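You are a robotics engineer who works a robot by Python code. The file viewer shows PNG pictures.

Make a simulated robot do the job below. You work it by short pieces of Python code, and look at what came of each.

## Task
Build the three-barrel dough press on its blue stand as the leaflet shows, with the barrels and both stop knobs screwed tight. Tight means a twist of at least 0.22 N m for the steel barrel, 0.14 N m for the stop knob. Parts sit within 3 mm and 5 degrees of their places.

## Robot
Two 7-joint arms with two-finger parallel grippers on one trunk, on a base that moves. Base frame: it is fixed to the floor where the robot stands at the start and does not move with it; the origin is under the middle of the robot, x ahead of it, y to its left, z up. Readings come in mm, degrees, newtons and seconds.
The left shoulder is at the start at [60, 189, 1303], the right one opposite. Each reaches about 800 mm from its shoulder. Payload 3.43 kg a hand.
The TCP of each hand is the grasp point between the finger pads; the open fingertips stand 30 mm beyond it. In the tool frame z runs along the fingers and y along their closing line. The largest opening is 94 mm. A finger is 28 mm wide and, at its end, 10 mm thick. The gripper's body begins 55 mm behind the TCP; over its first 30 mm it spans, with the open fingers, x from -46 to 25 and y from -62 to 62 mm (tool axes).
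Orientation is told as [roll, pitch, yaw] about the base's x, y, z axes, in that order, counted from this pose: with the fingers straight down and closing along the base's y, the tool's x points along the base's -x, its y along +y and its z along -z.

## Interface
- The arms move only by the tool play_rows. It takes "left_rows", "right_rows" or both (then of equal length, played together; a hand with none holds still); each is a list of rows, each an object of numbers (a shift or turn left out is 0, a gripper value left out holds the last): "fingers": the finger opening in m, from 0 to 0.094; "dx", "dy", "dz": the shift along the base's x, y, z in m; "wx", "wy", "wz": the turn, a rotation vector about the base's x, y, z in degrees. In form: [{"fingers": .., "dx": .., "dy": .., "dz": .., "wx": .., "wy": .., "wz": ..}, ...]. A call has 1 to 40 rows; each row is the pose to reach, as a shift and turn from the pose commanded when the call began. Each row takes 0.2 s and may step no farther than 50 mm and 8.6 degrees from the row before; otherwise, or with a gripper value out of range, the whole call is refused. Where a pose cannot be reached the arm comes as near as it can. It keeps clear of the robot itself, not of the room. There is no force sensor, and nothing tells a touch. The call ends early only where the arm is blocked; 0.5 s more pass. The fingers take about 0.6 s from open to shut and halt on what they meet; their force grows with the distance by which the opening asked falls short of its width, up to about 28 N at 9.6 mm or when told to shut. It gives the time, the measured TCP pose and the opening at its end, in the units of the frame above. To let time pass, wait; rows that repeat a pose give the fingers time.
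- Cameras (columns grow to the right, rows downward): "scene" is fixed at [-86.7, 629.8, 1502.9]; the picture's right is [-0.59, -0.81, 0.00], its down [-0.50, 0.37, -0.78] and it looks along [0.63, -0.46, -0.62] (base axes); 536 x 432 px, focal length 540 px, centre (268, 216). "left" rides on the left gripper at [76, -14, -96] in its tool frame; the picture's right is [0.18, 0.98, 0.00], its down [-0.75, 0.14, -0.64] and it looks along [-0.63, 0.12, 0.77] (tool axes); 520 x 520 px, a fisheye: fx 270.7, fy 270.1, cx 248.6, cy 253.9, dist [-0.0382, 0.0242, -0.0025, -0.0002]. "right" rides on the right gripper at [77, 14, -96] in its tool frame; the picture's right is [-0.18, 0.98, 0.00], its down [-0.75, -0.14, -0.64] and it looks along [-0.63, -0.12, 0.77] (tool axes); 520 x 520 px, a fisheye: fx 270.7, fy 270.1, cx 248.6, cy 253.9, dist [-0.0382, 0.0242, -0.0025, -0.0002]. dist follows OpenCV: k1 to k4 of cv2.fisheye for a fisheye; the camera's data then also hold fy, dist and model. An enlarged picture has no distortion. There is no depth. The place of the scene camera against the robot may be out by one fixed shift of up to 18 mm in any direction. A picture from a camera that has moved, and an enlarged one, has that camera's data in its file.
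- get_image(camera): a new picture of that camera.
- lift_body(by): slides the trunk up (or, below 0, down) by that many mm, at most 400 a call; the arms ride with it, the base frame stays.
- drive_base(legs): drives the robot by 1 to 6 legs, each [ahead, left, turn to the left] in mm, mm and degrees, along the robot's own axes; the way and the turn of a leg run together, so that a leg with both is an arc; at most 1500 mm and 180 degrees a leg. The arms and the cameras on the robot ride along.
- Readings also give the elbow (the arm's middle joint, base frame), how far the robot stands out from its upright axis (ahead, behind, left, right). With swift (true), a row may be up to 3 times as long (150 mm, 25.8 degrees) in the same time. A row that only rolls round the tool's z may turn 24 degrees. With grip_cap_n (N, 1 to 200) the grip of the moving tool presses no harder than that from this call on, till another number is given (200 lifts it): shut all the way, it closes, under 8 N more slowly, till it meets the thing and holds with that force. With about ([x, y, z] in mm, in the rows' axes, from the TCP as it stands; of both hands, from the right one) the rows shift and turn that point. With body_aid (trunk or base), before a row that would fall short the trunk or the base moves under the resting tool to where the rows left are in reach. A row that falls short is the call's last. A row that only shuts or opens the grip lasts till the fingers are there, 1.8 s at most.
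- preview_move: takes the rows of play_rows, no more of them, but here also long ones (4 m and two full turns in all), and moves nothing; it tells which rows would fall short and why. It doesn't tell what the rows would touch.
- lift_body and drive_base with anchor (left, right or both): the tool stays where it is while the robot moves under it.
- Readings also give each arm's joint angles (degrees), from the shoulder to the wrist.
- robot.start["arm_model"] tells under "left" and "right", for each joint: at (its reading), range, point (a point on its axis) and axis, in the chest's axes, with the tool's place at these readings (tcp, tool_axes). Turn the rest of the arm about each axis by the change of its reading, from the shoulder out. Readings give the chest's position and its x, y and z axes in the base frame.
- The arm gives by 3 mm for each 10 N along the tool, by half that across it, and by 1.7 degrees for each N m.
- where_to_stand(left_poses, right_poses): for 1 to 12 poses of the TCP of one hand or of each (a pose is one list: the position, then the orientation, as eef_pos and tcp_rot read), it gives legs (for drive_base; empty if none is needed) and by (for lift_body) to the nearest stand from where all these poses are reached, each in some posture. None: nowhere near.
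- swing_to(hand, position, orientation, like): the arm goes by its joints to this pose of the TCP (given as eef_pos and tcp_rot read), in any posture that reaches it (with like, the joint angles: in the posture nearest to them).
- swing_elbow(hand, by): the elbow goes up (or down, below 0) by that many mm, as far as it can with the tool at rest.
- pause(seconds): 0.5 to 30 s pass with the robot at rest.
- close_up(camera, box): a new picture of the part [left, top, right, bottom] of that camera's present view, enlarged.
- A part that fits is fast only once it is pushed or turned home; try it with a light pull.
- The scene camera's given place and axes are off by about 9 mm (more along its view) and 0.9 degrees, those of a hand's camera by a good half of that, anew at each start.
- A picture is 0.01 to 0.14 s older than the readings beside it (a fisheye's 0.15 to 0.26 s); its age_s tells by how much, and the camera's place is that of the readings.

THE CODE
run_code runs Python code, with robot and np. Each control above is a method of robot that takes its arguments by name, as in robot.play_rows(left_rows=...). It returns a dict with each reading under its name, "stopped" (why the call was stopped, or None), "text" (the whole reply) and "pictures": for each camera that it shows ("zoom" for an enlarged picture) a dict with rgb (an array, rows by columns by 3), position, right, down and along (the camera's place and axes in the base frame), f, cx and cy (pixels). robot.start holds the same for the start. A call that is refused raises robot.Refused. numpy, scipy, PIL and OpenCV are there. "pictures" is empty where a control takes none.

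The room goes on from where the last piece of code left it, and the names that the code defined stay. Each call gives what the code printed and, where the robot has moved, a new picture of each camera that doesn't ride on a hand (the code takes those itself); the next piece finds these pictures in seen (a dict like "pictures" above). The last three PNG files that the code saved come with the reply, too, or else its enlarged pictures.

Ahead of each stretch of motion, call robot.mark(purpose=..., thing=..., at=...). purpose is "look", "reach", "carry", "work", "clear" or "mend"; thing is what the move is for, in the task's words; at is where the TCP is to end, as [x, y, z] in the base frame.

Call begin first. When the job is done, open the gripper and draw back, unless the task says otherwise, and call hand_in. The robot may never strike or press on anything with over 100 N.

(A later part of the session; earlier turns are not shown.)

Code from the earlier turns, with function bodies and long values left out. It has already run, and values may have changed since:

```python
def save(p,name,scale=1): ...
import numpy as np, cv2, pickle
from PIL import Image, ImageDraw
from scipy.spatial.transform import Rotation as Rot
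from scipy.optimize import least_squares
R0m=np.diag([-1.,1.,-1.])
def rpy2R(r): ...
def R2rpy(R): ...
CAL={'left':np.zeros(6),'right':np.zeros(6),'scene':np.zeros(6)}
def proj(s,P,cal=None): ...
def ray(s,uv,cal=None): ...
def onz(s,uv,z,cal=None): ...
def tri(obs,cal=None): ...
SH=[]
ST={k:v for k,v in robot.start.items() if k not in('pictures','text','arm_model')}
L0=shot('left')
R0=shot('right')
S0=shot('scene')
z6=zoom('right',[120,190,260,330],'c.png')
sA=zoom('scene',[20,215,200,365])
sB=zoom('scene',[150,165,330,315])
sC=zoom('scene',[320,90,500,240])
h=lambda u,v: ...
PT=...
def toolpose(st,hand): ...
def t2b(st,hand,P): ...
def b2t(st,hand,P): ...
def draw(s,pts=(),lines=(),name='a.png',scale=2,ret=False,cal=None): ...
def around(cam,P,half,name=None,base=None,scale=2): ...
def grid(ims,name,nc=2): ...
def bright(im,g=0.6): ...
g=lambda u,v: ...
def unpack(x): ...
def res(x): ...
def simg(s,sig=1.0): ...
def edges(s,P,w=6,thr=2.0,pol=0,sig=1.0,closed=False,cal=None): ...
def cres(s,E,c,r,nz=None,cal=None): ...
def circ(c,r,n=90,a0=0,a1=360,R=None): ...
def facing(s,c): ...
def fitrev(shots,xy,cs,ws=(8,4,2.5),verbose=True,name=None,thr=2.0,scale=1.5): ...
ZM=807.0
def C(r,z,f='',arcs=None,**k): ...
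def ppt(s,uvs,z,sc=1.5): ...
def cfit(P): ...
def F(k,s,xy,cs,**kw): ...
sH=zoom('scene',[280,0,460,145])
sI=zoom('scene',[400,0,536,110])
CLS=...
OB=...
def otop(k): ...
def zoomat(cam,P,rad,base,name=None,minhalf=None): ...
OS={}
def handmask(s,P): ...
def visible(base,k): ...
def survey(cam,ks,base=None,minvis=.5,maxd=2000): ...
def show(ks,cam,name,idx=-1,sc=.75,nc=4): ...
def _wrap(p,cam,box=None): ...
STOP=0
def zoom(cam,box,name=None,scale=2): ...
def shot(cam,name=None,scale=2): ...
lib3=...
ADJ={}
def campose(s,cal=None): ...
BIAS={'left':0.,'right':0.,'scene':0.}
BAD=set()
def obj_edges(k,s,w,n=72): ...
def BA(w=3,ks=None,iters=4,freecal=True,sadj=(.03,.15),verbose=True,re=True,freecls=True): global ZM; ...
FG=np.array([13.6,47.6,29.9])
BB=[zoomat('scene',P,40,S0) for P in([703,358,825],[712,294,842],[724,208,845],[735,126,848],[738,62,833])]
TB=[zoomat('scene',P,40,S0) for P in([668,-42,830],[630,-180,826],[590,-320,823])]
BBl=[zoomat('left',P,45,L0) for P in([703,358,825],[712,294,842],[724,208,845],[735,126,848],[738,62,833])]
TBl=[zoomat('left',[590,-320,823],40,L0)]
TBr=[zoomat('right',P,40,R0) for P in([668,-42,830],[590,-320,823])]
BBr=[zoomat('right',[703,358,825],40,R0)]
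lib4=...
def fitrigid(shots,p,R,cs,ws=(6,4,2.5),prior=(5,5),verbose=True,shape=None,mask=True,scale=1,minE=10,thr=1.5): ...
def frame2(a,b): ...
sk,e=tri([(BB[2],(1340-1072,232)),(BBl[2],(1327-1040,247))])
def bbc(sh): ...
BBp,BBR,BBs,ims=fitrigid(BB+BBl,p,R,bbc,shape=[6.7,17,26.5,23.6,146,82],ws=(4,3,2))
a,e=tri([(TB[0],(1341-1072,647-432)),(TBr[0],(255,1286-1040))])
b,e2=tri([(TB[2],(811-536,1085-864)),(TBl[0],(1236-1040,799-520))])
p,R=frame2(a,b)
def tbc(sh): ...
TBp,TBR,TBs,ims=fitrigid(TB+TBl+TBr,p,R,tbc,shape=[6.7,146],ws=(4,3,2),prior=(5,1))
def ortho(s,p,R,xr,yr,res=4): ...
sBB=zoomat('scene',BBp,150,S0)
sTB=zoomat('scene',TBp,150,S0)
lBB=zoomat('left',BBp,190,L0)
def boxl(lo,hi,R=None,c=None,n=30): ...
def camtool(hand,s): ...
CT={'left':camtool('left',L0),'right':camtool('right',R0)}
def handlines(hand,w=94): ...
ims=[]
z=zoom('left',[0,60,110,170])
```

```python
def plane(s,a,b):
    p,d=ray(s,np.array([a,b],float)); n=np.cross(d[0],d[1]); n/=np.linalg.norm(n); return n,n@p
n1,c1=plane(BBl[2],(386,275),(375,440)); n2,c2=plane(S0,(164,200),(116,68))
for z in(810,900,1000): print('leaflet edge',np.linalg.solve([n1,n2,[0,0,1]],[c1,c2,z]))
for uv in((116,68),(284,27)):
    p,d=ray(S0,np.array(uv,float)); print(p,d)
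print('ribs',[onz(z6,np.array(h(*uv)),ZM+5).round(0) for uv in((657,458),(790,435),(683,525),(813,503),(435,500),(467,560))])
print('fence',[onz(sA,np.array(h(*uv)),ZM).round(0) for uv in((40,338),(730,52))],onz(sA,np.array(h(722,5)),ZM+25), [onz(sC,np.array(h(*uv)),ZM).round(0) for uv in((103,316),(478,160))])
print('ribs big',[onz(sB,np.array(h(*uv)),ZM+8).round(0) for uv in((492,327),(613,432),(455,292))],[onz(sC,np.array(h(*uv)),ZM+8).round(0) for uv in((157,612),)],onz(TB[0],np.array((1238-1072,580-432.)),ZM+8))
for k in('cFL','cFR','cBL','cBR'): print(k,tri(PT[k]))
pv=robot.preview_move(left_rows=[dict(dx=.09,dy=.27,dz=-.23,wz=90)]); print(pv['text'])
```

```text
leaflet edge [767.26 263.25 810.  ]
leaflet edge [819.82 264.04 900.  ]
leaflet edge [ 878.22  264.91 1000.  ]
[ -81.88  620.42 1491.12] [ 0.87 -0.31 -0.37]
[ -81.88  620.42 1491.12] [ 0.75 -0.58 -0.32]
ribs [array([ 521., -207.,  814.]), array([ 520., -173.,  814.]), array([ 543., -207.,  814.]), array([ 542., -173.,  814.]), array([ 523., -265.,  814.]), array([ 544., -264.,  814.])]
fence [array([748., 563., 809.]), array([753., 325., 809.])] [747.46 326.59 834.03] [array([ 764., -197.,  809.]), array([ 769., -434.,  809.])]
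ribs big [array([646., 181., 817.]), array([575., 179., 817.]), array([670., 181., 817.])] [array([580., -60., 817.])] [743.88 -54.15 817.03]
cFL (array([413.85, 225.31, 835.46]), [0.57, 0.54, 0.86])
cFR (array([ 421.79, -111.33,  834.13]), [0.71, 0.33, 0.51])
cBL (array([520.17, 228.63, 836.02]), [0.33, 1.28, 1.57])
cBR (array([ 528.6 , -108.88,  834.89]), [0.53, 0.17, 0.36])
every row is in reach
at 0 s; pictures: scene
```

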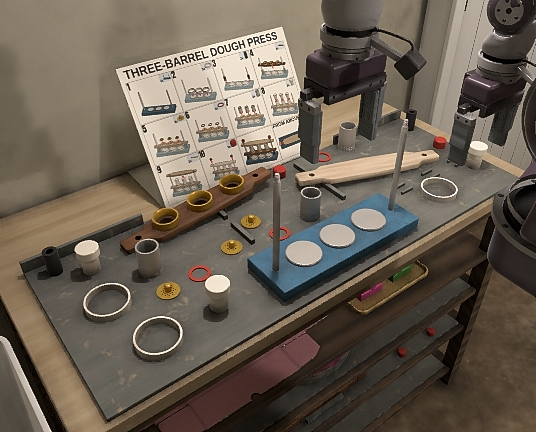

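```python
lib5=r'''
def Ry(yaw,tilt=0,az=0):
    """tool down, turned by yaw, then fingers leaned by tilt toward the azimuth az"""
    a=np.radians(az); ax=np.array([np.sin(a),-np.cos(a),0])
    return Rot.from_rotvec(ax*np.radians(tilt)).as_matrix()@Rot.from_euler('z',yaw,degrees=True).as_matrix()@R0m
def rvec(R): return np.degrees(Rot.from_matrix(R).as_rotvec())
def rmat(v): return Rot.from_rotvec(np.radians(np.array(v,float))).as_matrix()
def boxpts(lo,hi,d=6):
    ax=[np.linspace(a,b,max(2,int(np.ceil((b-a)/d))+1)) for a,b in zip(lo,hi)]
    G=np.stack(np.meshgrid(*ax,indexing='ij'),-1).reshape(-1,3)
    m=(np.isclose(G,lo)|np.isclose(G,hi)).any(1); return G[m]
_HP={}
def handpts(hand,w):
    if hand not in _HP:
        Rc,pc=CT[hand]; pn=np.array([77,-14 if hand=='left' else 14,-95.])
        body=np.vstack([boxpts([-23,-51,-74],[23,51,-55]),boxpts([-25,-48,-105],[25,48,-74]),boxpts([-46,-28,-100],[-25,28,-60])]+[circ([0,0,z],38,40) for z in range(-175,-104,7)]+[circ([0,0,z],48,40) for z in range(-240,-175,10)])
        cam=np.vstack([boxpts([-14,-14,-36],[14,14,0])@Rc.T+pn,np.linspace([35,0,-130],pn+[10,0,-15],12),np.linspace([35,0,-145],pn+[15,0,-45],12)])
        f=np.vstack([boxpts([-14,0,4],[14,10,30],4),boxpts([-15,0,-55],[15,16,4])])
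        _HP[hand]=(body,cam,f)
    body,cam,f=_HP[hand]; f1=f+[0,w/2,0]
    return {'body':body,'cam':cam,'fing':np.vstack([f1,f1*[1,-1,1]])}
def sd_cyl(P,c,r,z0,z1):
    a=np.hypot(P[:,0]-c[0],P[:,1]-c[1])-r; b=np.maximum(z0-P[:,2],P[:,2]-z1)
    return np.minimum(np.maximum(a,b),0)+np.hypot(np.maximum(a,0),np.maximum(b,0))
def sd_box(P,c,R,hf):
    q=abs((P-c)@R)-hf; return np.minimum(q.max(1),0)+np.linalg.norm(np.maximum(q,0),axis=1)
def clear(hand,poses,skip=(),held=None,top=4):
    out={}
    other='right' if hand=='left' else 'left'
    from scipy.spatial import cKDTree
    T=cKDTree(t2b(ST,other,np.vstack(list(handpts(other,ST[other+'_width']).values()))))
    for i,(p,R,w) in enumerate(poses):
        H=handpts(hand,w)
        if held is not None: H['held']=held
        for part,Q in H.items():
            P=Q@R.T+p; cen=P.mean(0); rad=np.linalg.norm(P-cen,axis=1).max()
            for k,o in WORLD.items():
                if k in skip or (k,part) in skip: continue
                f=sd_cyl if o[0]=='c' else sd_box
                if f(cen[None],*o[1:])[0]>rad+40: continue
                d=f(P,*o[1:]).min()
                if d<out.get((k,part),(1e9,))[0]: out[k,part]=(round(float(d),1),i)
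            d=T.query(P[::5])[0].min()
            if d<out.get(('other',part),(1e9,))[0]: out['other',part]=(round(float(d),1),i)
    return sorted([(v[0],k,v[1]) for k,v in out.items()])[:top]
def plan(start,wps,v=230,wv=40,acc=450,vend=None,blend=60):
    """start=(p,R,w); wps: dicts p,R,w,v(limit on the leg),b(blend radius at this point). One flowing stretch."""
    P=[np.array(start[0],float)];Rs=[start[1]];W=[start[2]];V=[];B=[0]
    for q in wps:
        P.append(np.array(q.get('p',P[-1]),float)); Rs.append(q.get('R',Rs[-1])); W.append(q.get('w',W[-1])); V.append(q.get('v',v)); B.append(q.get('b',blend))
    n=len(P)-1; RV=[rvec(Rs[i+1]@Rs[i].T) for i in range(n)]
    L=[max(np.linalg.norm(P[i+1]-P[i]),np.linalg.norm(RV[i])*v/wv,1e-3) for i in range(n)]
    S=np.r_[0,np.cumsum(L)]; s=np.linspace(0,S[-1],max(50,int(S[-1]*2)))
    def frac(i,s):
        # share of leg i done at s, with parabolic blends at both ends
        b0=min(B[i],L[i]/2,L[i-1]/2) if i>0 else 0; b1=min(B[i+1],L[i]/2,L[i+1]/2) if i<n-1 else 0
        def ramp(x,b): return np.maximum(x,0) if b<=0 else np.where(x<-b,0,np.where(x>b,x,(x+b)**2/(4*b)))
        return (ramp(s-S[i],b0)-ramp(s-S[i+1],b1))/L[i]
    leg=np.clip(np.searchsorted(S,s,side='right')-1,0,n-1); vm=np.array(V,float)[leg]; ds=s[1]-s[0]
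    vm[0]=0; vm[-1]=0
    for i in range(1,len(s)): vm[i]=min(vm[i],np.sqrt(vm[i-1]**2+2*acc*ds))
    for i in range(len(s)-2,-1,-1): vm[i]=min(vm[i],np.sqrt(vm[i+1]**2+2*acc*ds))
    t=np.r_[0,np.cumsum(2*ds/(vm[1:]+vm[:-1]))]; N=max(1,int(np.ceil(t[-1]/.2-.15)))
    sk=np.interp(np.arange(1,N+1)*t[-1]/N,t,s); Fr=np.array([frac(i,sk) for i in range(n)]); out=[]
    for k in range(N):
        p=P[0].copy();R=Rs[0];w=W[0]
        for i in range(n): p=p+(P[i+1]-P[i])*Fr[i,k]; R=rmat(RV[i]*Fr[i,k])@R; w+=(W[i+1]-W[i])*Fr[i,k]
        out.append((p,R,w))
    return out
def dense(start,poses,m=3):
    out=[];a=start
    for b in poses:
        rv=rvec(b[1]@a[1].T)
        for j in range(1,m+1): out.append((a[0]+(b[0]-a[0])*j/m,rmat(rv*j/m)@a[1],a[2]+(b[2]-a[2])*j/m))
        a=b
    return out
def meas(hand):
    R,p=toolpose(ST,hand); return p,R
def torows(start,poses):
    rows=[]
    for p,R,w in poses:
        d=(p-start[0])/1000; r=rvec(R@start[1].T)
        rows.append(dict(dx=float(d[0]),dy=float(d[1]),dz=float(d[2]),wx=float(r[0]),wy=float(r[1]),wz=float(r[2]),fingers=float(np.clip(w,0,94))/1000))
    return rows
def upd(r):
    global ST,STOP
    ST={k:v for k,v in r.items() if k not in('pictures','text')}; STOP+=1; LOG.append(ST)
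def rep(hand):
    p,R=meas(hand); c=CMD[hand]
    print(hand,'t',ST['t'],'pos',p,'rpy',ST[hand+'_tcp_rot'],'w',ST[hand+'_width'],'err',p-c[0],rvec(R@c[1].T),'j',ST[hand+'_joint angles'],'chest',ST['chest position'])
def play(paths,quiet=False,**kw):
    """paths: {hand: poses}. CMD holds the aimed pose of each hand."""
    n=max(len(v) for v in paths.values()); paths={k:list(v)+[v[-1]]*(n-len(v)) for k,v in paths.items()}
    for a in range(0,n,40):
        r=robot.play_rows(**{k+'_rows':torows(CMD[k],v[a:a+40]) for k,v in paths.items()},**kw); upd(r)
        for k,v in paths.items(): CMD[k]=v[min(a+39,n-1)]
        if r['stopped']: print('STOPPED',r['stopped']); print(r['text']); break
    if not quiet:
        for k in paths: rep(k)
    if r['stopped']: raise RuntimeError('stopped')
    return r
def rezero(hand,rot=True):
    """take the measured pose as the aimed one: later targets then come out right in the readings"""
    p,R=meas(hand); CMD[hand]=(p,R if rot else CMD[hand][1],CMD[hand][2])
def preview(hand,poses):
    print(robot.preview_move(**{hand+'_rows':torows(CMD[hand],poses[:40])})['text'])
def check(hand,poses,skip=(),held=None,pv=True,wfix=None):
    D=dense(CMD[hand],poses)
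    if wfix is not None: D=[(p,R,max(w,wfix)) for p,R,w in D]
    print(len(poses),'rows; clearances',[(d,k,round(i/3,1)) for d,k,i in clear(hand,D,skip,held,5)])
    if pv: preview(hand,poses)
def mark(purpose,thing,at): robot.mark(purpose=purpose,thing=thing,at=[round(float(a),1) for a in at])
def hold(pose,w,n=1): return [(pose[0],pose[1],w)]*n
'''
open('lib5.py','w').write(lib5); exec(lib5)
LOG=[ST]; CMD={hd:(*meas(hd),94.) for hd in('left','right')}
Rz=lambda a:Rot.from_euler('z',a,degrees=True).as_matrix()
ZS=ZM+26.3
DIM={'ring':(38.5,14),'gask':(20.3,3),'die':(20.5,3),'bar':(20.5,60),'sp':(13,50),'knob':(15,21),'pl':(21,55)}
def world0():
    W={'mat':('b',np.array([580,60,ZM-20]),Rz(1.15),np.array([205,540,20])),
    'stand':('b',np.array([471.5,58.3,(ZS+ZM)/2]),Rz(1.15),np.array([54,169,(ZS-ZM)/2])),
    'leaflet':('b',np.array([771+75,80,810+130.]),Rz(1.15)@rmat([0,30.3,0]),np.array([2,190,155])),
    'fenceL':('b',np.array([754,444,ZM+13]),Rz(1.15),np.array([4,120,13])),'fenceR':('b',np.array([770,-315,ZM+13]),Rz(1.15),np.array([4,120,13])),
    'bbar':('b',BBp+BBR[:,2]*1.5,BBR,np.array([31,180,15.5])),'tbar':('b',TBp-TBR[:,2]*7,TBR,np.array([31,180,7])),
    'rib1':('b',np.array([610,180,ZM+4]),Rz(1.15),np.array([37,4,4])),'rib2':('b',np.array([705,181,ZM+4]),Rz(1.15),np.array([37,4,4])),
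    'rib3':('b',np.array([662,-57,ZM+4]),Rz(1.15),np.array([85,4,4]))}
    for i,y in enumerate((-190,-282,-374)): W['rs%d'%i]=('b',np.array([532+i*1.8,y,ZM+2.5]),Rz(1.15),np.array([14,18,2.5]))
    for k,o in OB.items():
        if o[0] in DIM: W[k]=('c',o[1:3],DIM[o[0]][0],ZM,ZM+DIM[o[0]][1])
        if o[0]=='die': W[k+'s']=('c',o[1:3],6,ZM,ZM+18)
        if o[0]=='rod': W[k]=('c',o[1:3],6,ZM,ZM+227)
    return W
WORLD=world0()
tg=np.array([*OB['ring1'][1:3],ZM+3+30])
path=plan(CMD['left'],[dict(p=[440,340,1090],R=Ry(55)),dict(p=tg+[0,0,55],R=Ry(90))],blend=120)
check('left',path)
```

```text
14 rows; clearances [(44.8, ('ring1', 'fing'), 13.7), (50.1, ('rodL', 'fing'), 5.0), (51.5, ('ring2', 'fing'), 13.7), (58.0, ('mat', 'fing'), 13.7), (76.1, ('pl1', 'fing'), 11.7)]
every row is in reach
at 0 s; pictures: scene
```

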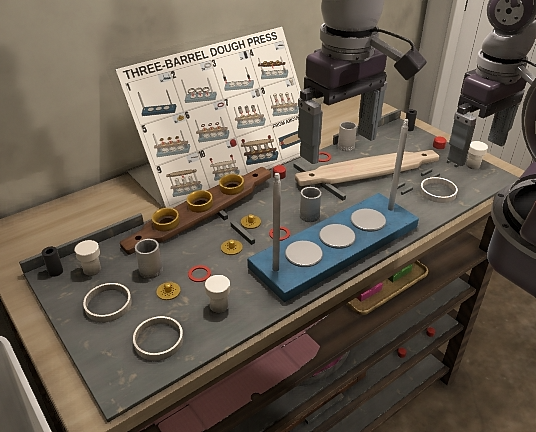

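```python
mark('reach','white ring',tg)
play({'left':path})
L1=shot('left','a.png',1.5); print(survey('left',list(OB),L1,maxd=520))
print(camtool('left',L1)[1],rvec(camtool('left',L1)[0]@CT['left'][0].T))
S1=shot('scene'); print(survey('scene',['g3','k1','b3'],S1))
show([k for k in OS if OS[k][-1]['stop']==STOP],'left','b.png',sc=.6,nc=5)
zoom('scene',[255,100,345,172],'c.png')
```

```text
left t 3.9 pos [466.7 434.8 896. ] rpy [0.3, -0.2, 89.7] w 94.0 err [-1.37 -0.06 -1.03] [ 0.2  0.3 -0.3] j [31.0, 72.5, 15.6, 62.7, -0.6, 29.2, 59.2] chest [2.7, 1.1, 1302.5]
['ring1', 'ring2', 'd1']
[ 77.13 -13.89 -94.99] [-0.1  -0.14 -0.07]
['g3', 'k1', 'b3']
at 4 s; pictures: scene, a.png, b.png, c.png
```

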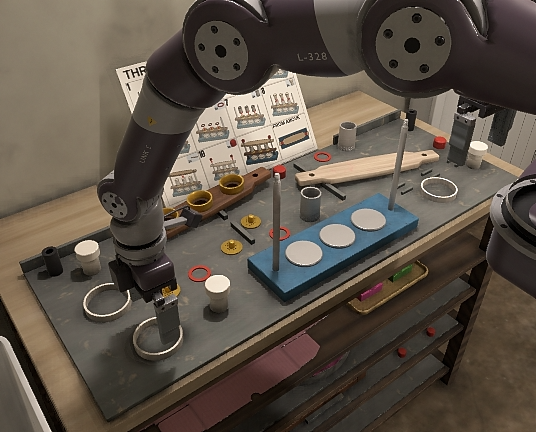

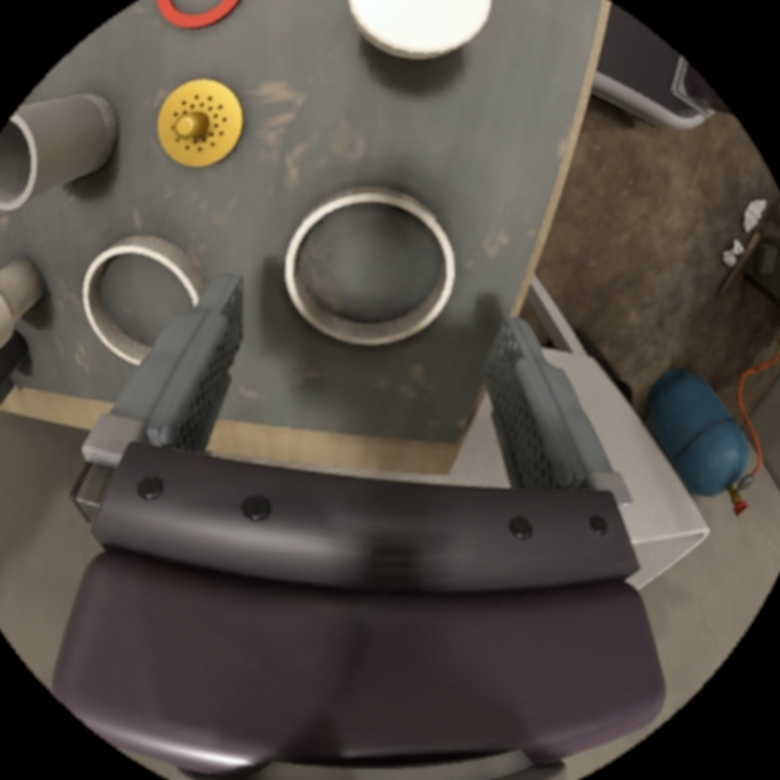

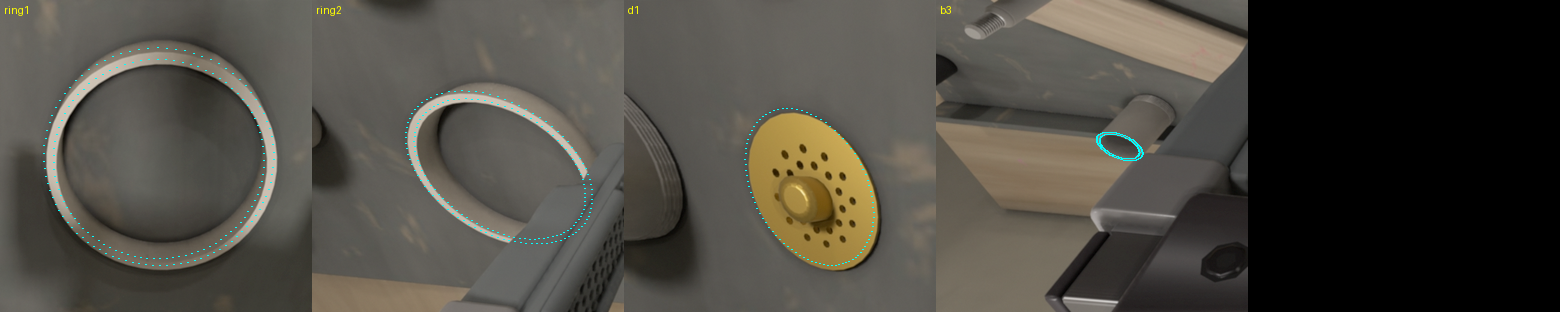

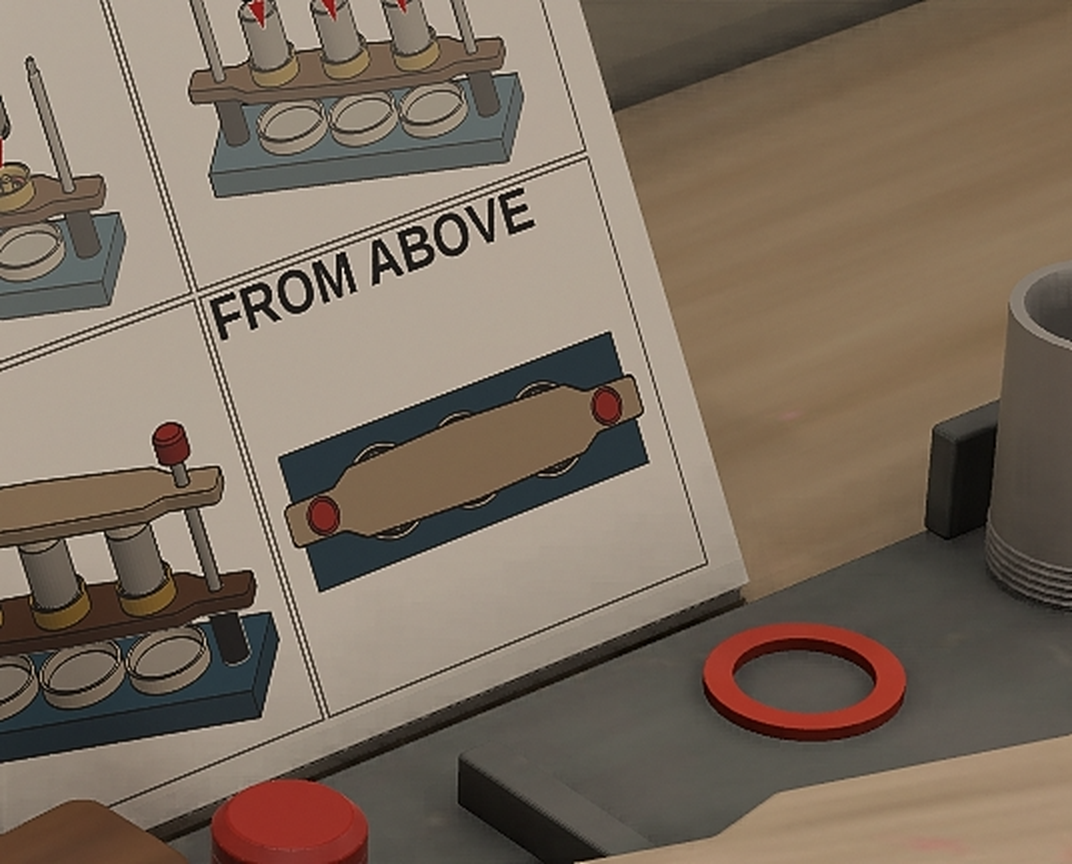

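```python
lib6=r'''
PAIR={'left':[],'right':[]}; MN={}
def givenpose(s):
    R=np.array([s['right'],s['down'],s['along']],float).T; u,_,vt=np.linalg.svd(R); return u@vt,np.array(s['position'],float)
def regpair(hand,s,st):
    Rc,pc=givenpose(s); st[hand+'_cam']=(Rc,pc); Rt=rpy2R(st[hand+'_tcp_rot']); pt=np.array(st[hand+'_eef_pos'],float)
    PAIR[hand].append((Rt.T@Rc,Rt.T@(pc-pt)))
def setMN():
    Mi=np.diag([1,-1,1.]); Fl=np.diag([-1,1,1.])
    allp=PAIR['left']+[(Mi@R@Fl,Mi@p) for R,p in PAIR['right']]
    R=Rot.from_matrix(np.array([a for a,b in allp])).mean().as_matrix(); p=np.mean([b for a,b in allp],0)
    MN['left']=(R,p); MN['right']=(Mi@R@Fl,Mi@p)
    return np.array([np.r_[rvec(a@R.T),b-p] for a,b in allp])
def toolpose(st,hand):
    if hand+'_cam' in st:
        Rc,pc=st[hand+'_cam']; R=Rc@MN[hand][0].T; return R,pc-R@MN[hand][1]
    return rpy2R(st[hand+'_tcp_rot']),np.array(st[hand+'_eef_pos'],float)
BASE={}
def _wrap(p,cam,box=None):
    z=dict(p); z['cam']=cam; z['box']=box; z['id']=NSH[0]; NSH[0]+=1; z['st']=ST; z['cx']-=.5; z['cy']-=.5; z['stop']=STOP; return z
def upd(r,pics=True):
    global ST,STOP
    ST={k:v for k,v in r.items() if k not in('pictures','text')}; STOP+=1; LOG.append(ST)
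    if pics:
        for hd in('left','right'): BASE[hd]=shot(hd); regpair(hd,BASE[hd],ST)
'''
open('lib6.py','w').write(lib6); exec(lib6); NSH=[len(SH)]
st0=LOG[0]; 
for s in SH: s['st']=LOG[s['stop']]
regpair('left',L0,st0); regpair('right',R0,st0); regpair('left',L1,ST); R1=shot('right'); regpair('right',R1,ST); BASE={'left':L1,'right':R1}
print(setMN(),MN['left'])
print(givenpose(R0),givenpose(R1),LOG[0]['right_eef_pos'],ST['right_eef_pos'])
print(survey('right',list(OB),R1,maxd=520))
BA(10,verbose=False,iters=3);BA(5,verbose=False,iters=3); rep_=BA(2.5); print(ADJ)
z=zoomat('scene',t2b(ST,'left',[0,0,20]),75,S1)
bright(draw(z,t2b(ST,'left',[[sx*FG[0],sy*FG[1],FG[2]] for sx in(1,-1) for sy in(1,-1)]),ret=True,scale=2)).save('a.png'); zF1=z
```

```text
[[ 0.08  0.06  0.07 -0.16  0.08  1.07]
 [-0.03 -0.07  0.    0.   -0.29  0.3 ]
 [-0.05 -0.02 -0.05  0.88 -0.38 -1.82]
 [ 0.01  0.03 -0.02 -0.72  0.58  0.45]] (array([[ 0.18, -0.75, -0.63],
       [ 0.98,  0.14,  0.12],
       [-0.  , -0.64,  0.77]]), array([ 76.79, -13.92, -96.04]))
(array([[ 0.18,  0.75,  0.63],
       [ 0.98, -0.14, -0.12],
       [-0.  ,  0.64, -0.77]]), array([ 257.5,  -89.3, 1158.5])) (array([[ 0.18,  0.76,  0.63],
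       [ 0.98, -0.14, -0.12],
       [-0.  ,  0.64, -0.77]]), array([ 257.9,  -89.4, 1158. ])) [335.0, -103.6, 1060.5] [333.8, -102.9, 1062.3]
['ring3', 'padL', 'padR']
left [-0.21 -0.28  0.47  0.59 -1.28 -1.08] +- [0.05 0.05 0.05 0.18 0.28 0.51] bias -0.34
right [0.34 0.53 0.16 3.32 0.33 5.07] +- [0.07 0.06 0.05 0.22 0.33 0.65] bias -0.3
scene [ 0.77 -0.02 -0.13  5.26  3.76 14.72] +- [0.03 0.05 0.04 0.71 0.57 0.53] bias -0.17
ZM 811.2 [0.64] fg [13.69 48.12 29.97]
{'ring': [[38.34, 13.52], [35.14, 13.52]], 'gask': [[20.1, 2.71], [14.44, 2.71]], 'die': [[20.36, 3.29]], 'bar': [[20.32, 59.35], [17.48, 59.35]], 'sp': [[12.88, 49.97]], 'pad': [[32.32, 32.25]], 'knob': [[14.57, 20.45]], 'rod': [[2.93, 225.9]], 'pl': [[20.26, 54.34]]}
{'ring1': [467.18, 434.03], 'ring2': [586.0, 468.34], 'ring3': [478.1, -244.58], 'g1': [560.06, 305.78], 'g2': [566.2, 120.83], 'g3': [735.38, -134.16], 'd1': [553.29, 371.78], 'd2': [585.71, 220.28], 'd3': [628.6, 146.58], 'b1': [618.53, 372.87], 'b2': [575.71, 36.58], 'b3': [738.55, -212.95], 'sp1': [717.41, 513.59], 'sp2': [711.04, -406.54], 'padL': [468.57, 139.87], 'padM': [470.2, 58.19], 'padR': [471.82, -23.61], 'k1': [729.44, -0.6], 'k2': [604.75, -397.52], 'rodL': [467.31, 203.86], 'rodR': [473.19, -87.37], 'pl1': [472.51, 318.51], 'pl2': [682.33, 458.35], 'pl3': [501.02, -394.53]}
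median 0.15000000000000002 worst [('pl3', 'scene', 57, 0, 70, 0.79), ('padL', 'left', 66, 0, 72, 0.53), ('padL', 'right', 77, 0, 72, 0.36), ('padM', 'left', 67, 0, 68, 0.33), ('k1', 'scene', 51, 0, 65, 0.31), ('padR', 'scene', 50, 0, 72, 0.3), ('k1', 'scene', 106, 0, 64, 0.3), ('pl2', 'scene', 56, 0, 72, 0.3)]
{('left', 0): array([ 0.03, -0.02, -0.01,  0.  ,  0.15,  0.16]), ('right', 0): array([-0.03,  0.  , -0.02,  0.12, -0.09, -0.18]), ('left', 1): array([-0.03, -0.  ,  0.02, -0.03, -0.12, -0.17]), ('right', 1): array([ 0.04, -0.  ,  0.02, -0.09,  0.13,  0.13])}
at 4 s; pictures: a.png
```

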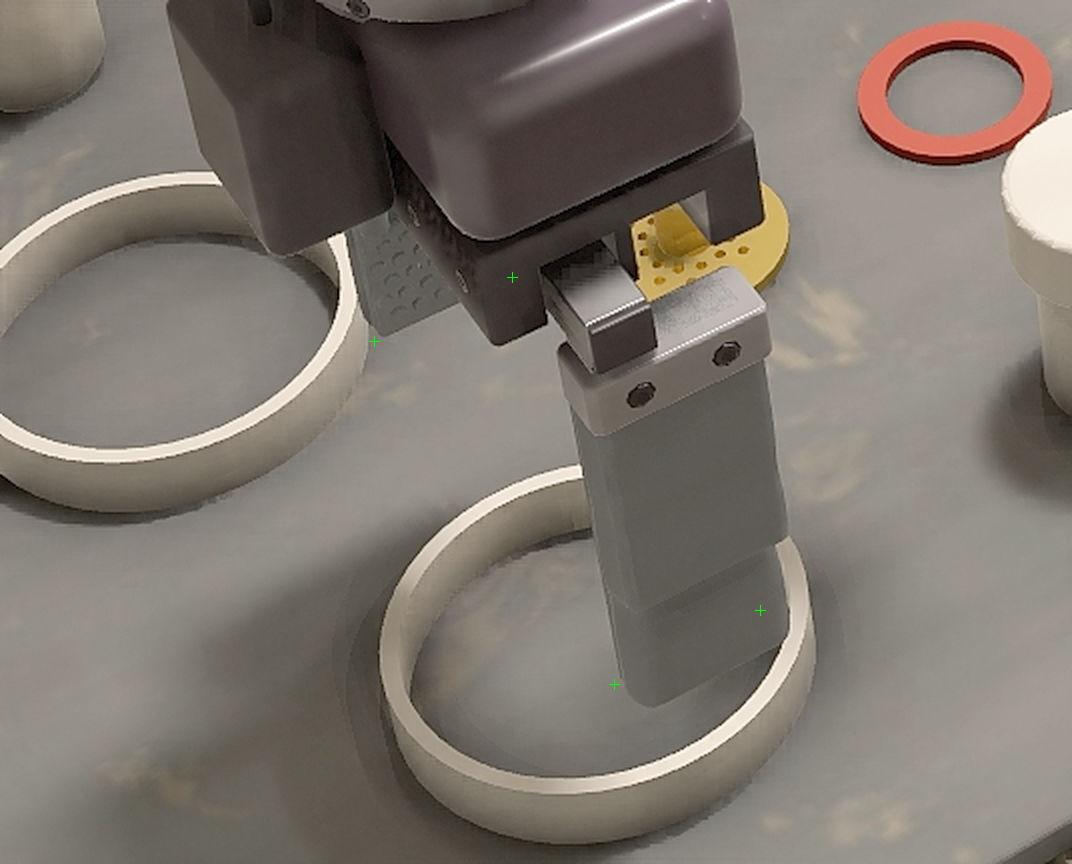

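```python
def setMN2():
    d=setMN()
    for hd in MN:
        R,p=MN[hd]; p=p.copy(); p[0]=76.5; p[1]=np.clip(abs(p[1]),13.5,14.5)*np.sign(p[1]); p[2]=np.clip(p[2],-96.5,-95.5); MN[hd]=(R,p)
    return d
setMN2()
CLS['knob']=[(11.9,20.8,1)]; OB['k1'][1:3]=[732.5,-2.6]; OB['k2'][1:3]=[608,-402]
KB=lambda:[k for k in OS if OB[k][0] not in('knob','pl')]
BA(2.5,KB(),verbose=False); ZS=ZM+26.3; WORLD=world0(); print(ZM,OB['ring1'])
rezero('left'); rezero('right')
tg=np.array([*OB['ring1'][1:3],ZM+4+30]); Rg=Ry(90)
path=plan(CMD['left'],[dict(p=tg,R=Rg,v=120)],acc=300); check('left',path,pv=False)
play({'left':path+hold(path[-1],66)})
print(b2t(ST,'left',otop('ring1')))
z=zoomat('left',otop('ring1'),50,BASE['left']); z2_=zoomat('scene',otop('ring1'),50,S1)
ringc=lambda sh:[([0,0,0],CLS['ring'][0][0],1),([0,0,0],CLS['ring'][1][0],-1)]
p,R,_,ims=fitrigid([z,z2_],otop('ring1'),np.eye(3),ringc,prior=(3,.3),scale=1.5); grid(ims,'a.png'); print(b2t(ST,'left',p))
```

```text
811.0340235677376 ['ring', np.float64(467.1689040937708), np.float64(433.9306350428238)]
4 rows; clearances [(4.0, ('mat', 'fing'), 3.7), (8.5, ('ring1', 'fing'), 2.7), (26.1, ('ring2', 'fing'), 3.7), (35.9, ('d1', 'fing'), 3.7), (48.1, ('d1s', 'fing'), 3.7)]
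left t 5.7 pos [466.62 435.1  845.6 ] rpy [0.1, 0.2, 90.2] w 75.3 err [-0.55  1.17  0.57] [-0.25 -0.08  0.3 ] j [31.2, 82.5, 13.8, 54.5, 0.4, 29.2, 58.6] chest [2.7, 1.2, 1302.5]
[ 1.08 -0.52 21.08]
p [466.15 434.37 825.87] eul [-0.36 -0.5   0.  ] shape [] sd [0.07 0.06 0.11 0.19 0.19 0.3 ]
[('l', 0, 53, 0.81), ('l', 1, 47, 0.64), ('s', 0, 53, 0.59), ('s', 1, 43, 0.4)]
[ 0.65  0.5  19.74]
at 6 s; pictures: scene, a.png
```

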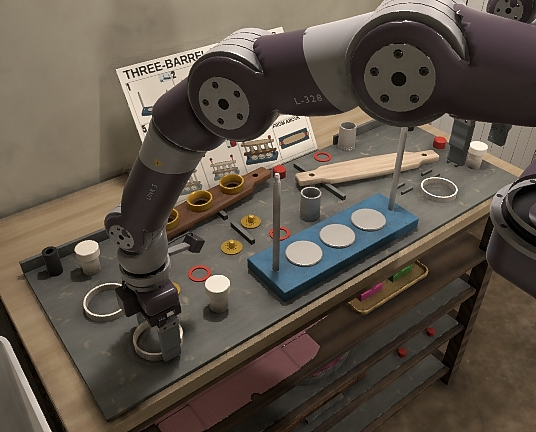

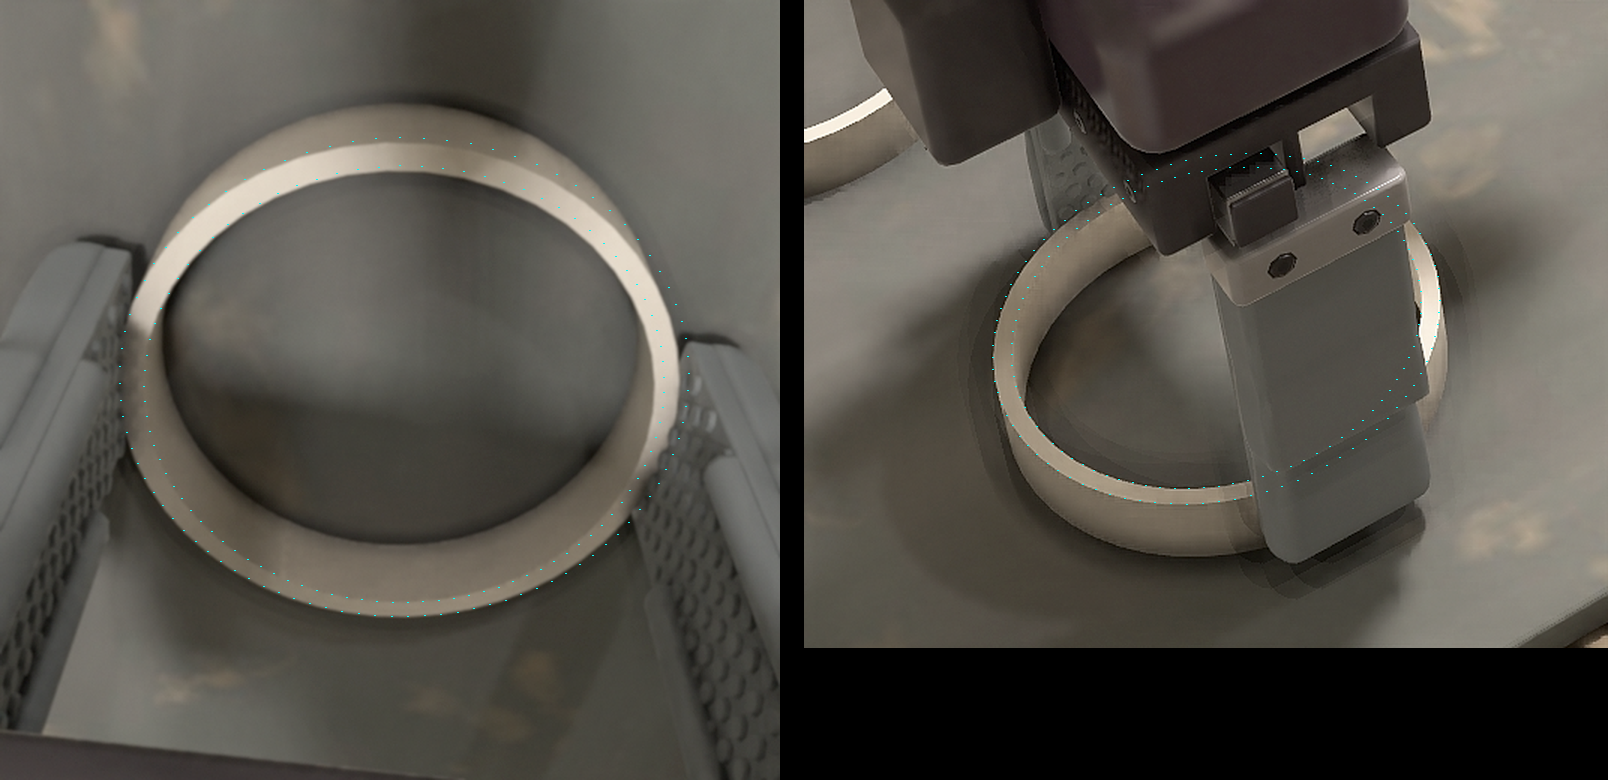

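```python
zg,zg2=z,z2_
print(survey('right',['ring3','padL','padR','g1','d1','d2'],BASE['right']))
print(survey('left',['ring2','d1','b1','g1','pl2','sp1'],BASE['left'],minvis=.4))
for st in LOG:
    print(st['right_cam'][1],rvec(st['right_cam'][0]@LOG[0]['right_cam'][0].T).round(3),st['right_eef_pos'],st['right_tcp_rot'],st['right_joint angles'],st['chest position'],st['robot x, y, heading'])
for k in('ring3','padR','padL'):
    for s in OS[k]:
        if s['cam']=='right':
            ADJ0=ADJ.pop(('right',s['stop']),None)
            print(k,s['stop'],end=' '); r_,hh,pol=CLS[OB[k][0]][0]; fitrev([s],OB[k][1:3],[C(r_,ZM+hh,'r',pol=1)],ws=(5,3,2))
            if ADJ0 is not None: ADJ['right',s['stop']]=ADJ0
print(setMN2())
```

```text
['ring3', 'padL', 'padR', 'g1', 'd1', 'd2']
['ring2', 'd1']
[ 257.5  -89.3 1158.5] [0. 0. 0.] [335.0, -103.6, 1060.5] [0.0, 0.1, 0.0] [-17.3, 20.9, 29.3, 118.9, 0.0, 10.8, 17.3] [2.4, 0.2, 1303.3] [-1.3, -2.3, -0.2]
[ 257.9  -89.4 1158. ] [-0.04  0.05  0.03] [333.8, -102.9, 1062.3] [-0.1, 0.1, 0.0] [-17.3, 20.8, 29.3, 119.1, 0.0, 10.8, 17.3] [2.7, 1.1, 1302.5] [-1.3, -2.3, -0.2]
[ 258.   -89.3 1158. ] [-0.04  0.05  0.03] [333.8, -102.9, 1062.3] [-0.1, 0.1, 0.0] [-17.3, 20.8, 29.3, 119.1, 0.0, 10.8, 17.3] [2.7, 1.2, 1302.5] [-1.3, -2.3, -0.2]
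ring3 0 xy [ 477.89 -244.51] [(np.float64(38.5), np.float64(824.53))] med 0.1 n 95
ring3 1 xy [ 477.91 -244.99] [(np.float64(38.36), np.float64(824.53))] med 0.1 n 95
ring3 2 xy [ 477.99 -244.83] [(np.float64(38.35), np.float64(824.53))] med 0.09 n 96
padR 0 xy [471.65 -23.07] [(np.float64(32.43), np.float64(843.27))] med 0.27 n 97
padR 1 xy [471.67 -24.22] [(np.float64(32.33), np.float64(843.27))] med 0.28 n 102
padR 2 xy [471.74 -24.1 ] [(np.float64(32.32), np.float64(843.27))] med 0.27 n 100
padL 0 xy [468.56 140.52] [(np.float64(32.6), np.float64(843.27))] med 0.17 n 120
padL 1 xy [468.46 138.95] [(np.float64(32.48), np.float64(843.27))] med 0.18 n 120
padL 2 xy [468.59 139.09] [(np.float64(32.5), np.float64(843.27))] med 0.19 n 120
[[ 0.04  0.05  0.09  0.07 -0.2   0.88]
 [-0.06 -0.09  0.02  0.24 -0.57  0.11]
 [ 0.15  0.04 -0.08 -0.37  0.96  0.5 ]
 [-0.08 -0.03 -0.03  1.12 -0.67 -2.01]
 [-0.02  0.01 -0.   -0.48  0.3   0.26]
 [-0.02  0.01 -0.   -0.58  0.2   0.26]]
at 6 s; pictures: 146_zoom.png, 147_zoom.png, 148_zoom.png
```

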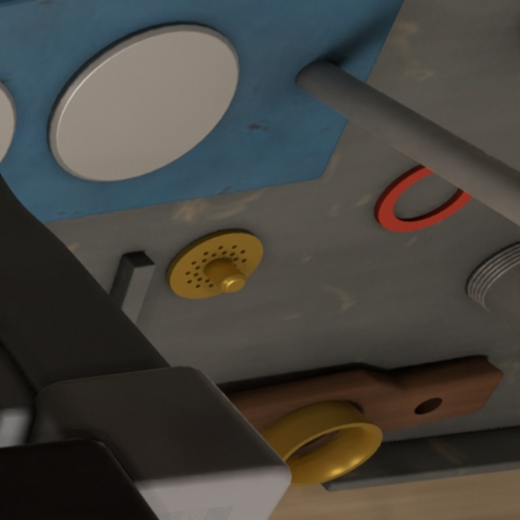

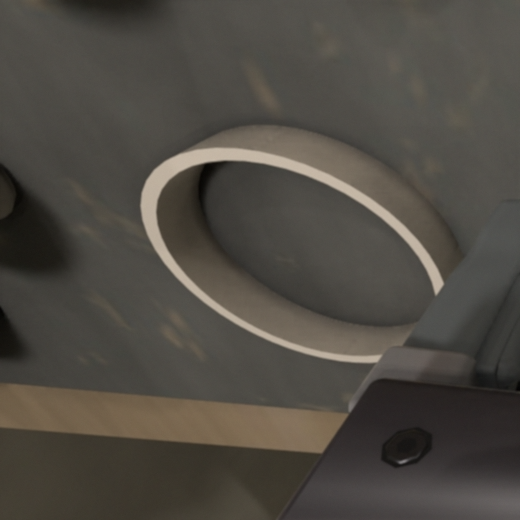

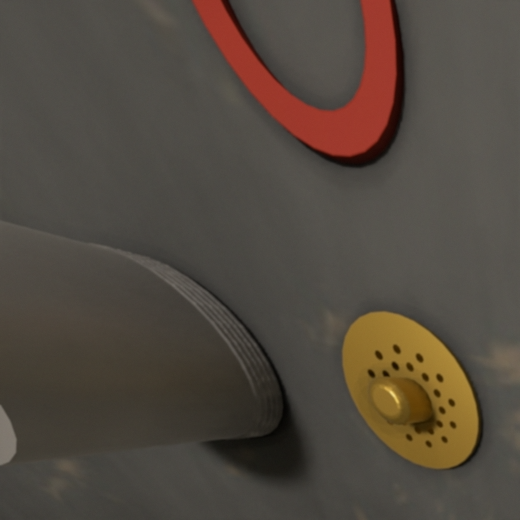

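```python
lib7=r'''
def fused(st,hand):
    key=hand+'_fuse'
    if key not in st or st[key][2] is not MN[hand]:
        Rc,pc=st[hand+'_cam']; Rt=rpy2R(st[hand+'_tcp_rot']); pt=np.array(st[hand+'_eef_pos'],float)
        R1=Rc@MN[hand][0].T; R=rmat(rvec(Rt@R1.T)*.45)@R1
        p=(pt+pc-R@MN[hand][1])/2
        st[key]=(R,p,MN[hand],R@MN[hand][0],p+R@MN[hand][1])
    return st[key]
def toolpose(st,hand,adj=None):
    f=fused(st,hand); R,p=f[0],f[1]; a=ADJ.get((hand,st['stop'])) if adj is None else adj
    if a is not None: R=cv2.Rodrigues(np.radians(a[:3]))[0]@R; p=p+a[3:]
    return R,p
def campose(s,cal=None):
    cal=cal or CAL; c=cal[s['cam']]
    if s['cam']=='scene':
        if '_R' not in s: s['_R']=givenpose(s)[0]
        R=s['_R']; p=np.array(s['position'],float)
    else:
        Rt,pt=toolpose(s['st'],s['cam'],cal.get('adj')); M=MN[s['cam']]; R=Rt@M[0]; p=pt+Rt@M[1]
    return R@cv2.Rodrigues(np.radians(c[:3]))[0],p+R@c[3:6]
def upd(r,pics=True):
    global ST,STOP
    STOP+=1; ST={k:v for k,v in r.items() if k not in('pictures','text')}; ST['stop']=STOP; LOG.append(ST)
    for hd in('left','right'): BASE[hd]=shot(hd); regpair(hd,BASE[hd],ST)
'''
open('lib7.py','w').write(lib7); exec(lib7)
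for i,st in enumerate(LOG): st['stop']=i
src=lib3[lib3.index('def BA('):].replace("sadj=(.03,.15)","sadj=(.06,.45)").replace("return proj(s,t2b(s['st'],hand,np.array([sx,sy,1])*v[6:9]),{s['cam']:v[:6],'adj':np.zeros(6)})-uv","return (proj(s,t2b(s['st'],hand,np.array([sx,sy,1])*v[6:9]),{s['cam']:v[:6]})-uv)*(.4 if s['cam']=='scene' else 1)")
exec(src); ADJ.clear()
OB['ring1g']=['ring',466.6,434.0]; OS['ring1g']=[zg,zg2]; BAD.add(('ring1g',zg2['id']))
BA(10,KB(),verbose=False,iters=3);BA(5,KB(),verbose=False,iters=3); rep_=BA(2.5,KB()); print(ADJ)
print(b2t(ST,'left',otop('ring1g')),meas('left')[0],CMD['left'][0])
grid([bright(draw(s,lines=[circ(otop('ring1g'),r) for r,_,_ in CLS['ring']],ret=True,scale=1.5),.8) for s in(zg,zg2)],'a.png')
```

```text
left [-0.19 -0.31  0.46  0.36 -1.35 -1.06] +- [0.06 0.07 0.07 0.22 0.31 0.81] bias -0.35
right [0.32 0.51 0.15 3.51 0.29 4.36] +- [0.07 0.07 0.06 0.24 0.34 0.87] bias -0.28
scene [ 0.76 -0.02 -0.13  4.75  3.75 13.01] +- [0.03 0.07 0.05 0.88 0.79 0.82] bias -0.16
ZM 810.82 [0.94] fg [13.69 48.09 29.98]
{'ring': [[38.4, 13.53], [35.2, 13.53]], 'gask': [[20.14, 2.68], [14.47, 2.68]], 'die': [[20.39, 3.32]], 'bar': [[20.36, 59.45], [17.51, 59.45]], 'sp': [[12.91, 49.66]], 'pad': [[32.38, 32.34]], 'knob': [[11.9, 20.8]], 'rod': [[3.46, 225.65]], 'pl': [[20.26, 54.34]]}
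{'ring1': [467.42, 434.98], 'ring2': [586.47, 469.39], 'ring3': [478.36, -244.85], 'g1': [560.5, 306.48], 'g2': [566.63, 121.21], 'g3': [736.11, -134.21], 'd1': [553.69, 372.67], 'd2': [586.13, 220.87], 'd3': [629.09, 147.03], 'b1': [619.07, 373.73], 'b2': [576.16, 36.81], 'b3': [739.26, -213.12], 'sp1': [718.63, 514.67], 'sp2': [712.17, -407.68], 'padL': [468.76, 140.29], 'padM': [470.42, 58.47], 'padR': [472.02, -23.42], 'rodL': [467.82, 204.03], 'rodR': [473.71, -87.41], 'ring1g': [467.13, 434.93]}
median 0.13 worst [('rodL', 'left', 69, 0, 67, 1.4), ('rodR', 'left', 70, 0, 72, 1.11), ('rodL', 'scene', 53, 0, 69, 1.07), ('rodR', 'scene', 54, 0, 72, 1.03), ('padL', 'left', 66, 0, 72, 0.58), ('padM', 'left', 67, 0, 68, 0.4), ('padR', 'scene', 50, 0, 72, 0.32), ('g1', 'right', 73, 0, 63, 0.27)]
{('left', 0): array([ 0.03, -0.  , -0.04, -0.12,  0.71,  0.16]), ('left', 1): array([ 0.  , -0.  ,  0.04,  0.07,  0.65, -0.28]), ('left', 2): array([-0.01, -0.  , -0.02, -0.19, -1.02, -0.02]), ('right', 0): array([-0.01, -0.01,  0.  ,  0.02, -0.45,  0.24]), ('right', 1): array([ 0.01, -0.  ,  0.  ,  0.12,  0.13, -0.1 ]), ('right', 2): array([ 0.  ,  0.01, -0.  ,  0.12,  0.11, -0.09])}
[-1.01 -0.08 21.76] [467.06 434.01 846.11] [467.17 433.93 845.03]
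at 6 s; pictures: a.png
```

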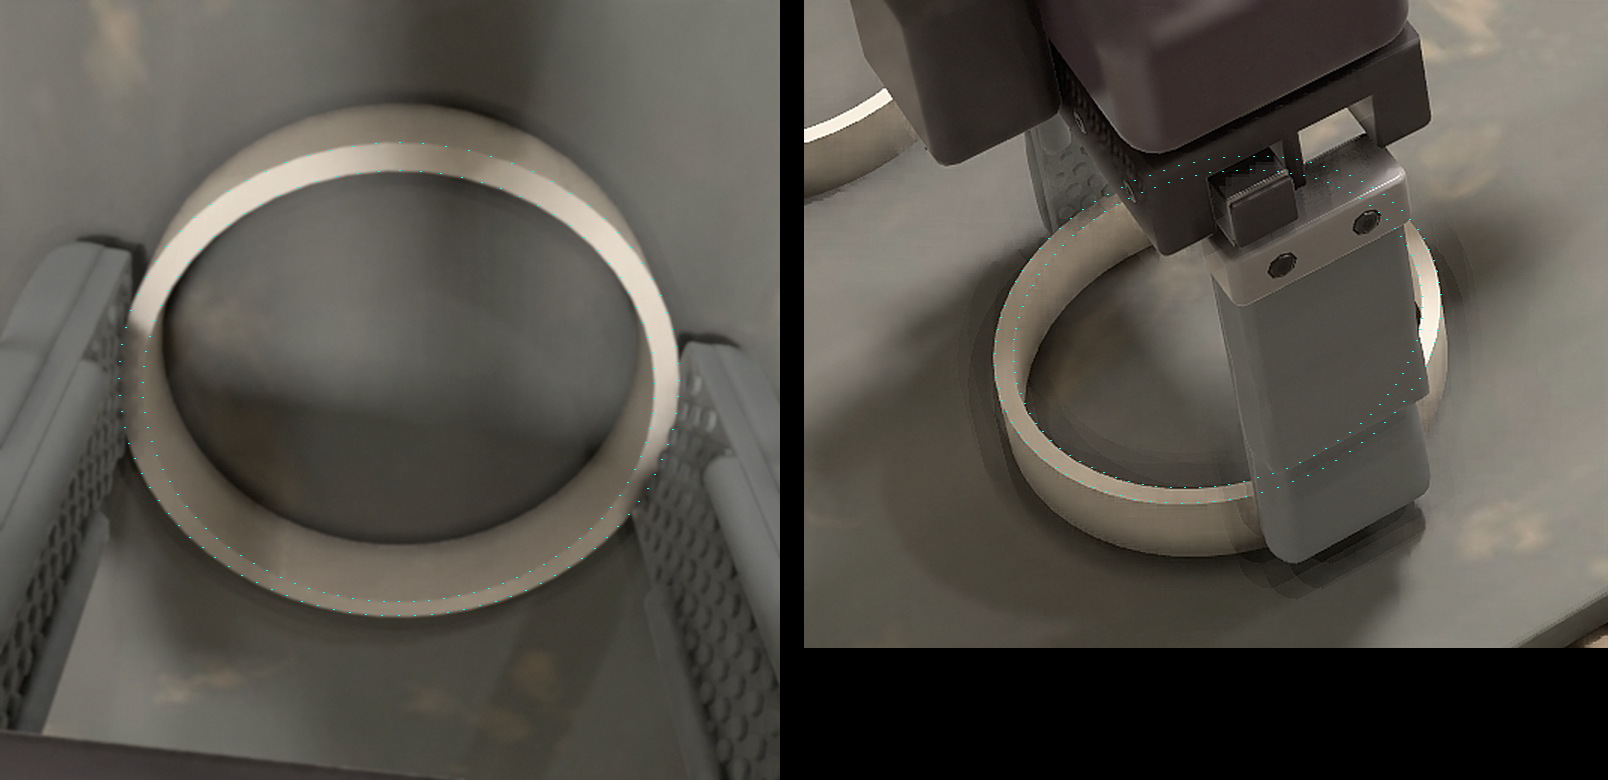

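```python
src=src.replace("if re or ck not in s: s[ck]=obj_edges(k,s,w)","if re=='all' or ck not in s or (re and s['stop']==STOP): s[ck]=obj_edges(k,s,w)")
src=src.replace("sc=max(.5,w/4*(.6**it))","sc=max(.5,w/4*(.6**it)) if b[1]['stop']==STOP else .5")
exec(src)
CLS['rod']=[(2.92,225.9,1)]; OB['rodL'][1:3]=[467.5,204.3]; OB['rodR'][1:3]=[473.4,-87.3]
BA(2,KB(),re='all',verbose=False); BA(2,KB(),re='all',verbose=False); print(CLS['rod'],OB['rodL'],OB['rodR'],ZM)
ZS=ZM+26.3; WORLD=world0(); WORLD.pop('ring1'); WORLD.pop('ring1g')
GONE={'ring1','ring1g'}
inh=b2t(ST,'left',otop('ring1g')); rezero('left',rot=False)
def cylpts(c,r,z0,z1): return np.vstack([circ([c[0],c[1],z],r,36) for z in np.linspace(z0,z1,max(2,int(abs(z1-z0)/7)))])
held=cylpts(inh,38.5,inh[2],inh[2]+14)
Rg=Ry(90); tg=np.array([*OB['padL'][1:3],ZS+13.6])-Rg@inh; print(tg)
p0=CMD['left'][0]
path=plan(CMD['left'],[dict(p=p0+[0,0,60],b=40),dict(p=[468,300,1105],b=70),dict(p=[tg[0],tg[1]-12,1112],b=45),dict(p=tg+[0,-12,70],b=30,v=200),dict(p=tg+[0,0,14],v=120)])
check('left',path,held=held,wfix=76,pv=False)
```

```text
[(np.float64(2.9319871570747664), np.float64(226.38983947835752), 1)] ['rod', np.float64(467.4933411766238), np.float64(204.40434629698922)] ['rod', np.float64(473.40194665225516), np.float64(-87.25849764930842)] 810.7895813732852
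[468.69 139.27 872.48]
19 rows; clearances [(2.5, ('mat', 'held'), 0.0), (8.3, ('mat', 'fing'), 0.0), (13.2, ('rodL', 'body'), 18.7), (13.6, ('stand', 'held'), 18.7), (19.4, ('stand', 'fing'), 18.7)]
at 6 s; pictures: none, as the robot has not moved
```

```python
mark('carry','white ring',tg)
play({'left':path})
S=shot('scene')
def look(hand,ks=None,maxd=480,minvis=.45,name=None,free=True,w0=8):
    ks=ks or [k for k in OB if k not in GONE and OB[k][0] not in('knob','pl')]
    got=survey(hand,ks,BASE[hand],minvis=minvis,maxd=maxd); print('seen',got)
    return got
got=look('left')
zh=zoomat('left',t2b(ST,'left',inh),55,BASE['left']); zs=zoomat('scene',t2b(ST,'left',inh),55,S)
show(got,'left','b.png',sc=.6,nc=5)
grid([bright(draw(s,lines=[circ(t2b(ST,'left',inh),r) for r,_,_ in CLS['ring']]+[circ(otop('padL'),32.4)],ret=True,scale=1.5),.8) for s in(zh,zs)],'a.png')
```

```text
left t 10.6 pos [468.27 139.36 886.87] rpy [0.0, 0.2, 90.2] w 75.3 err [-0.42  0.09  0.4 ] [-0.2  -0.11  0.17] j [-6.8, 62.5, 26.6, 74.8, 0.7, 15.8, 96.3] chest [2.1, -0.6, 1303.0]
seen ['g2', 'd2', 'd3', 'padL', 'padM']
at 11 s; pictures: scene, b.png, a.png
```

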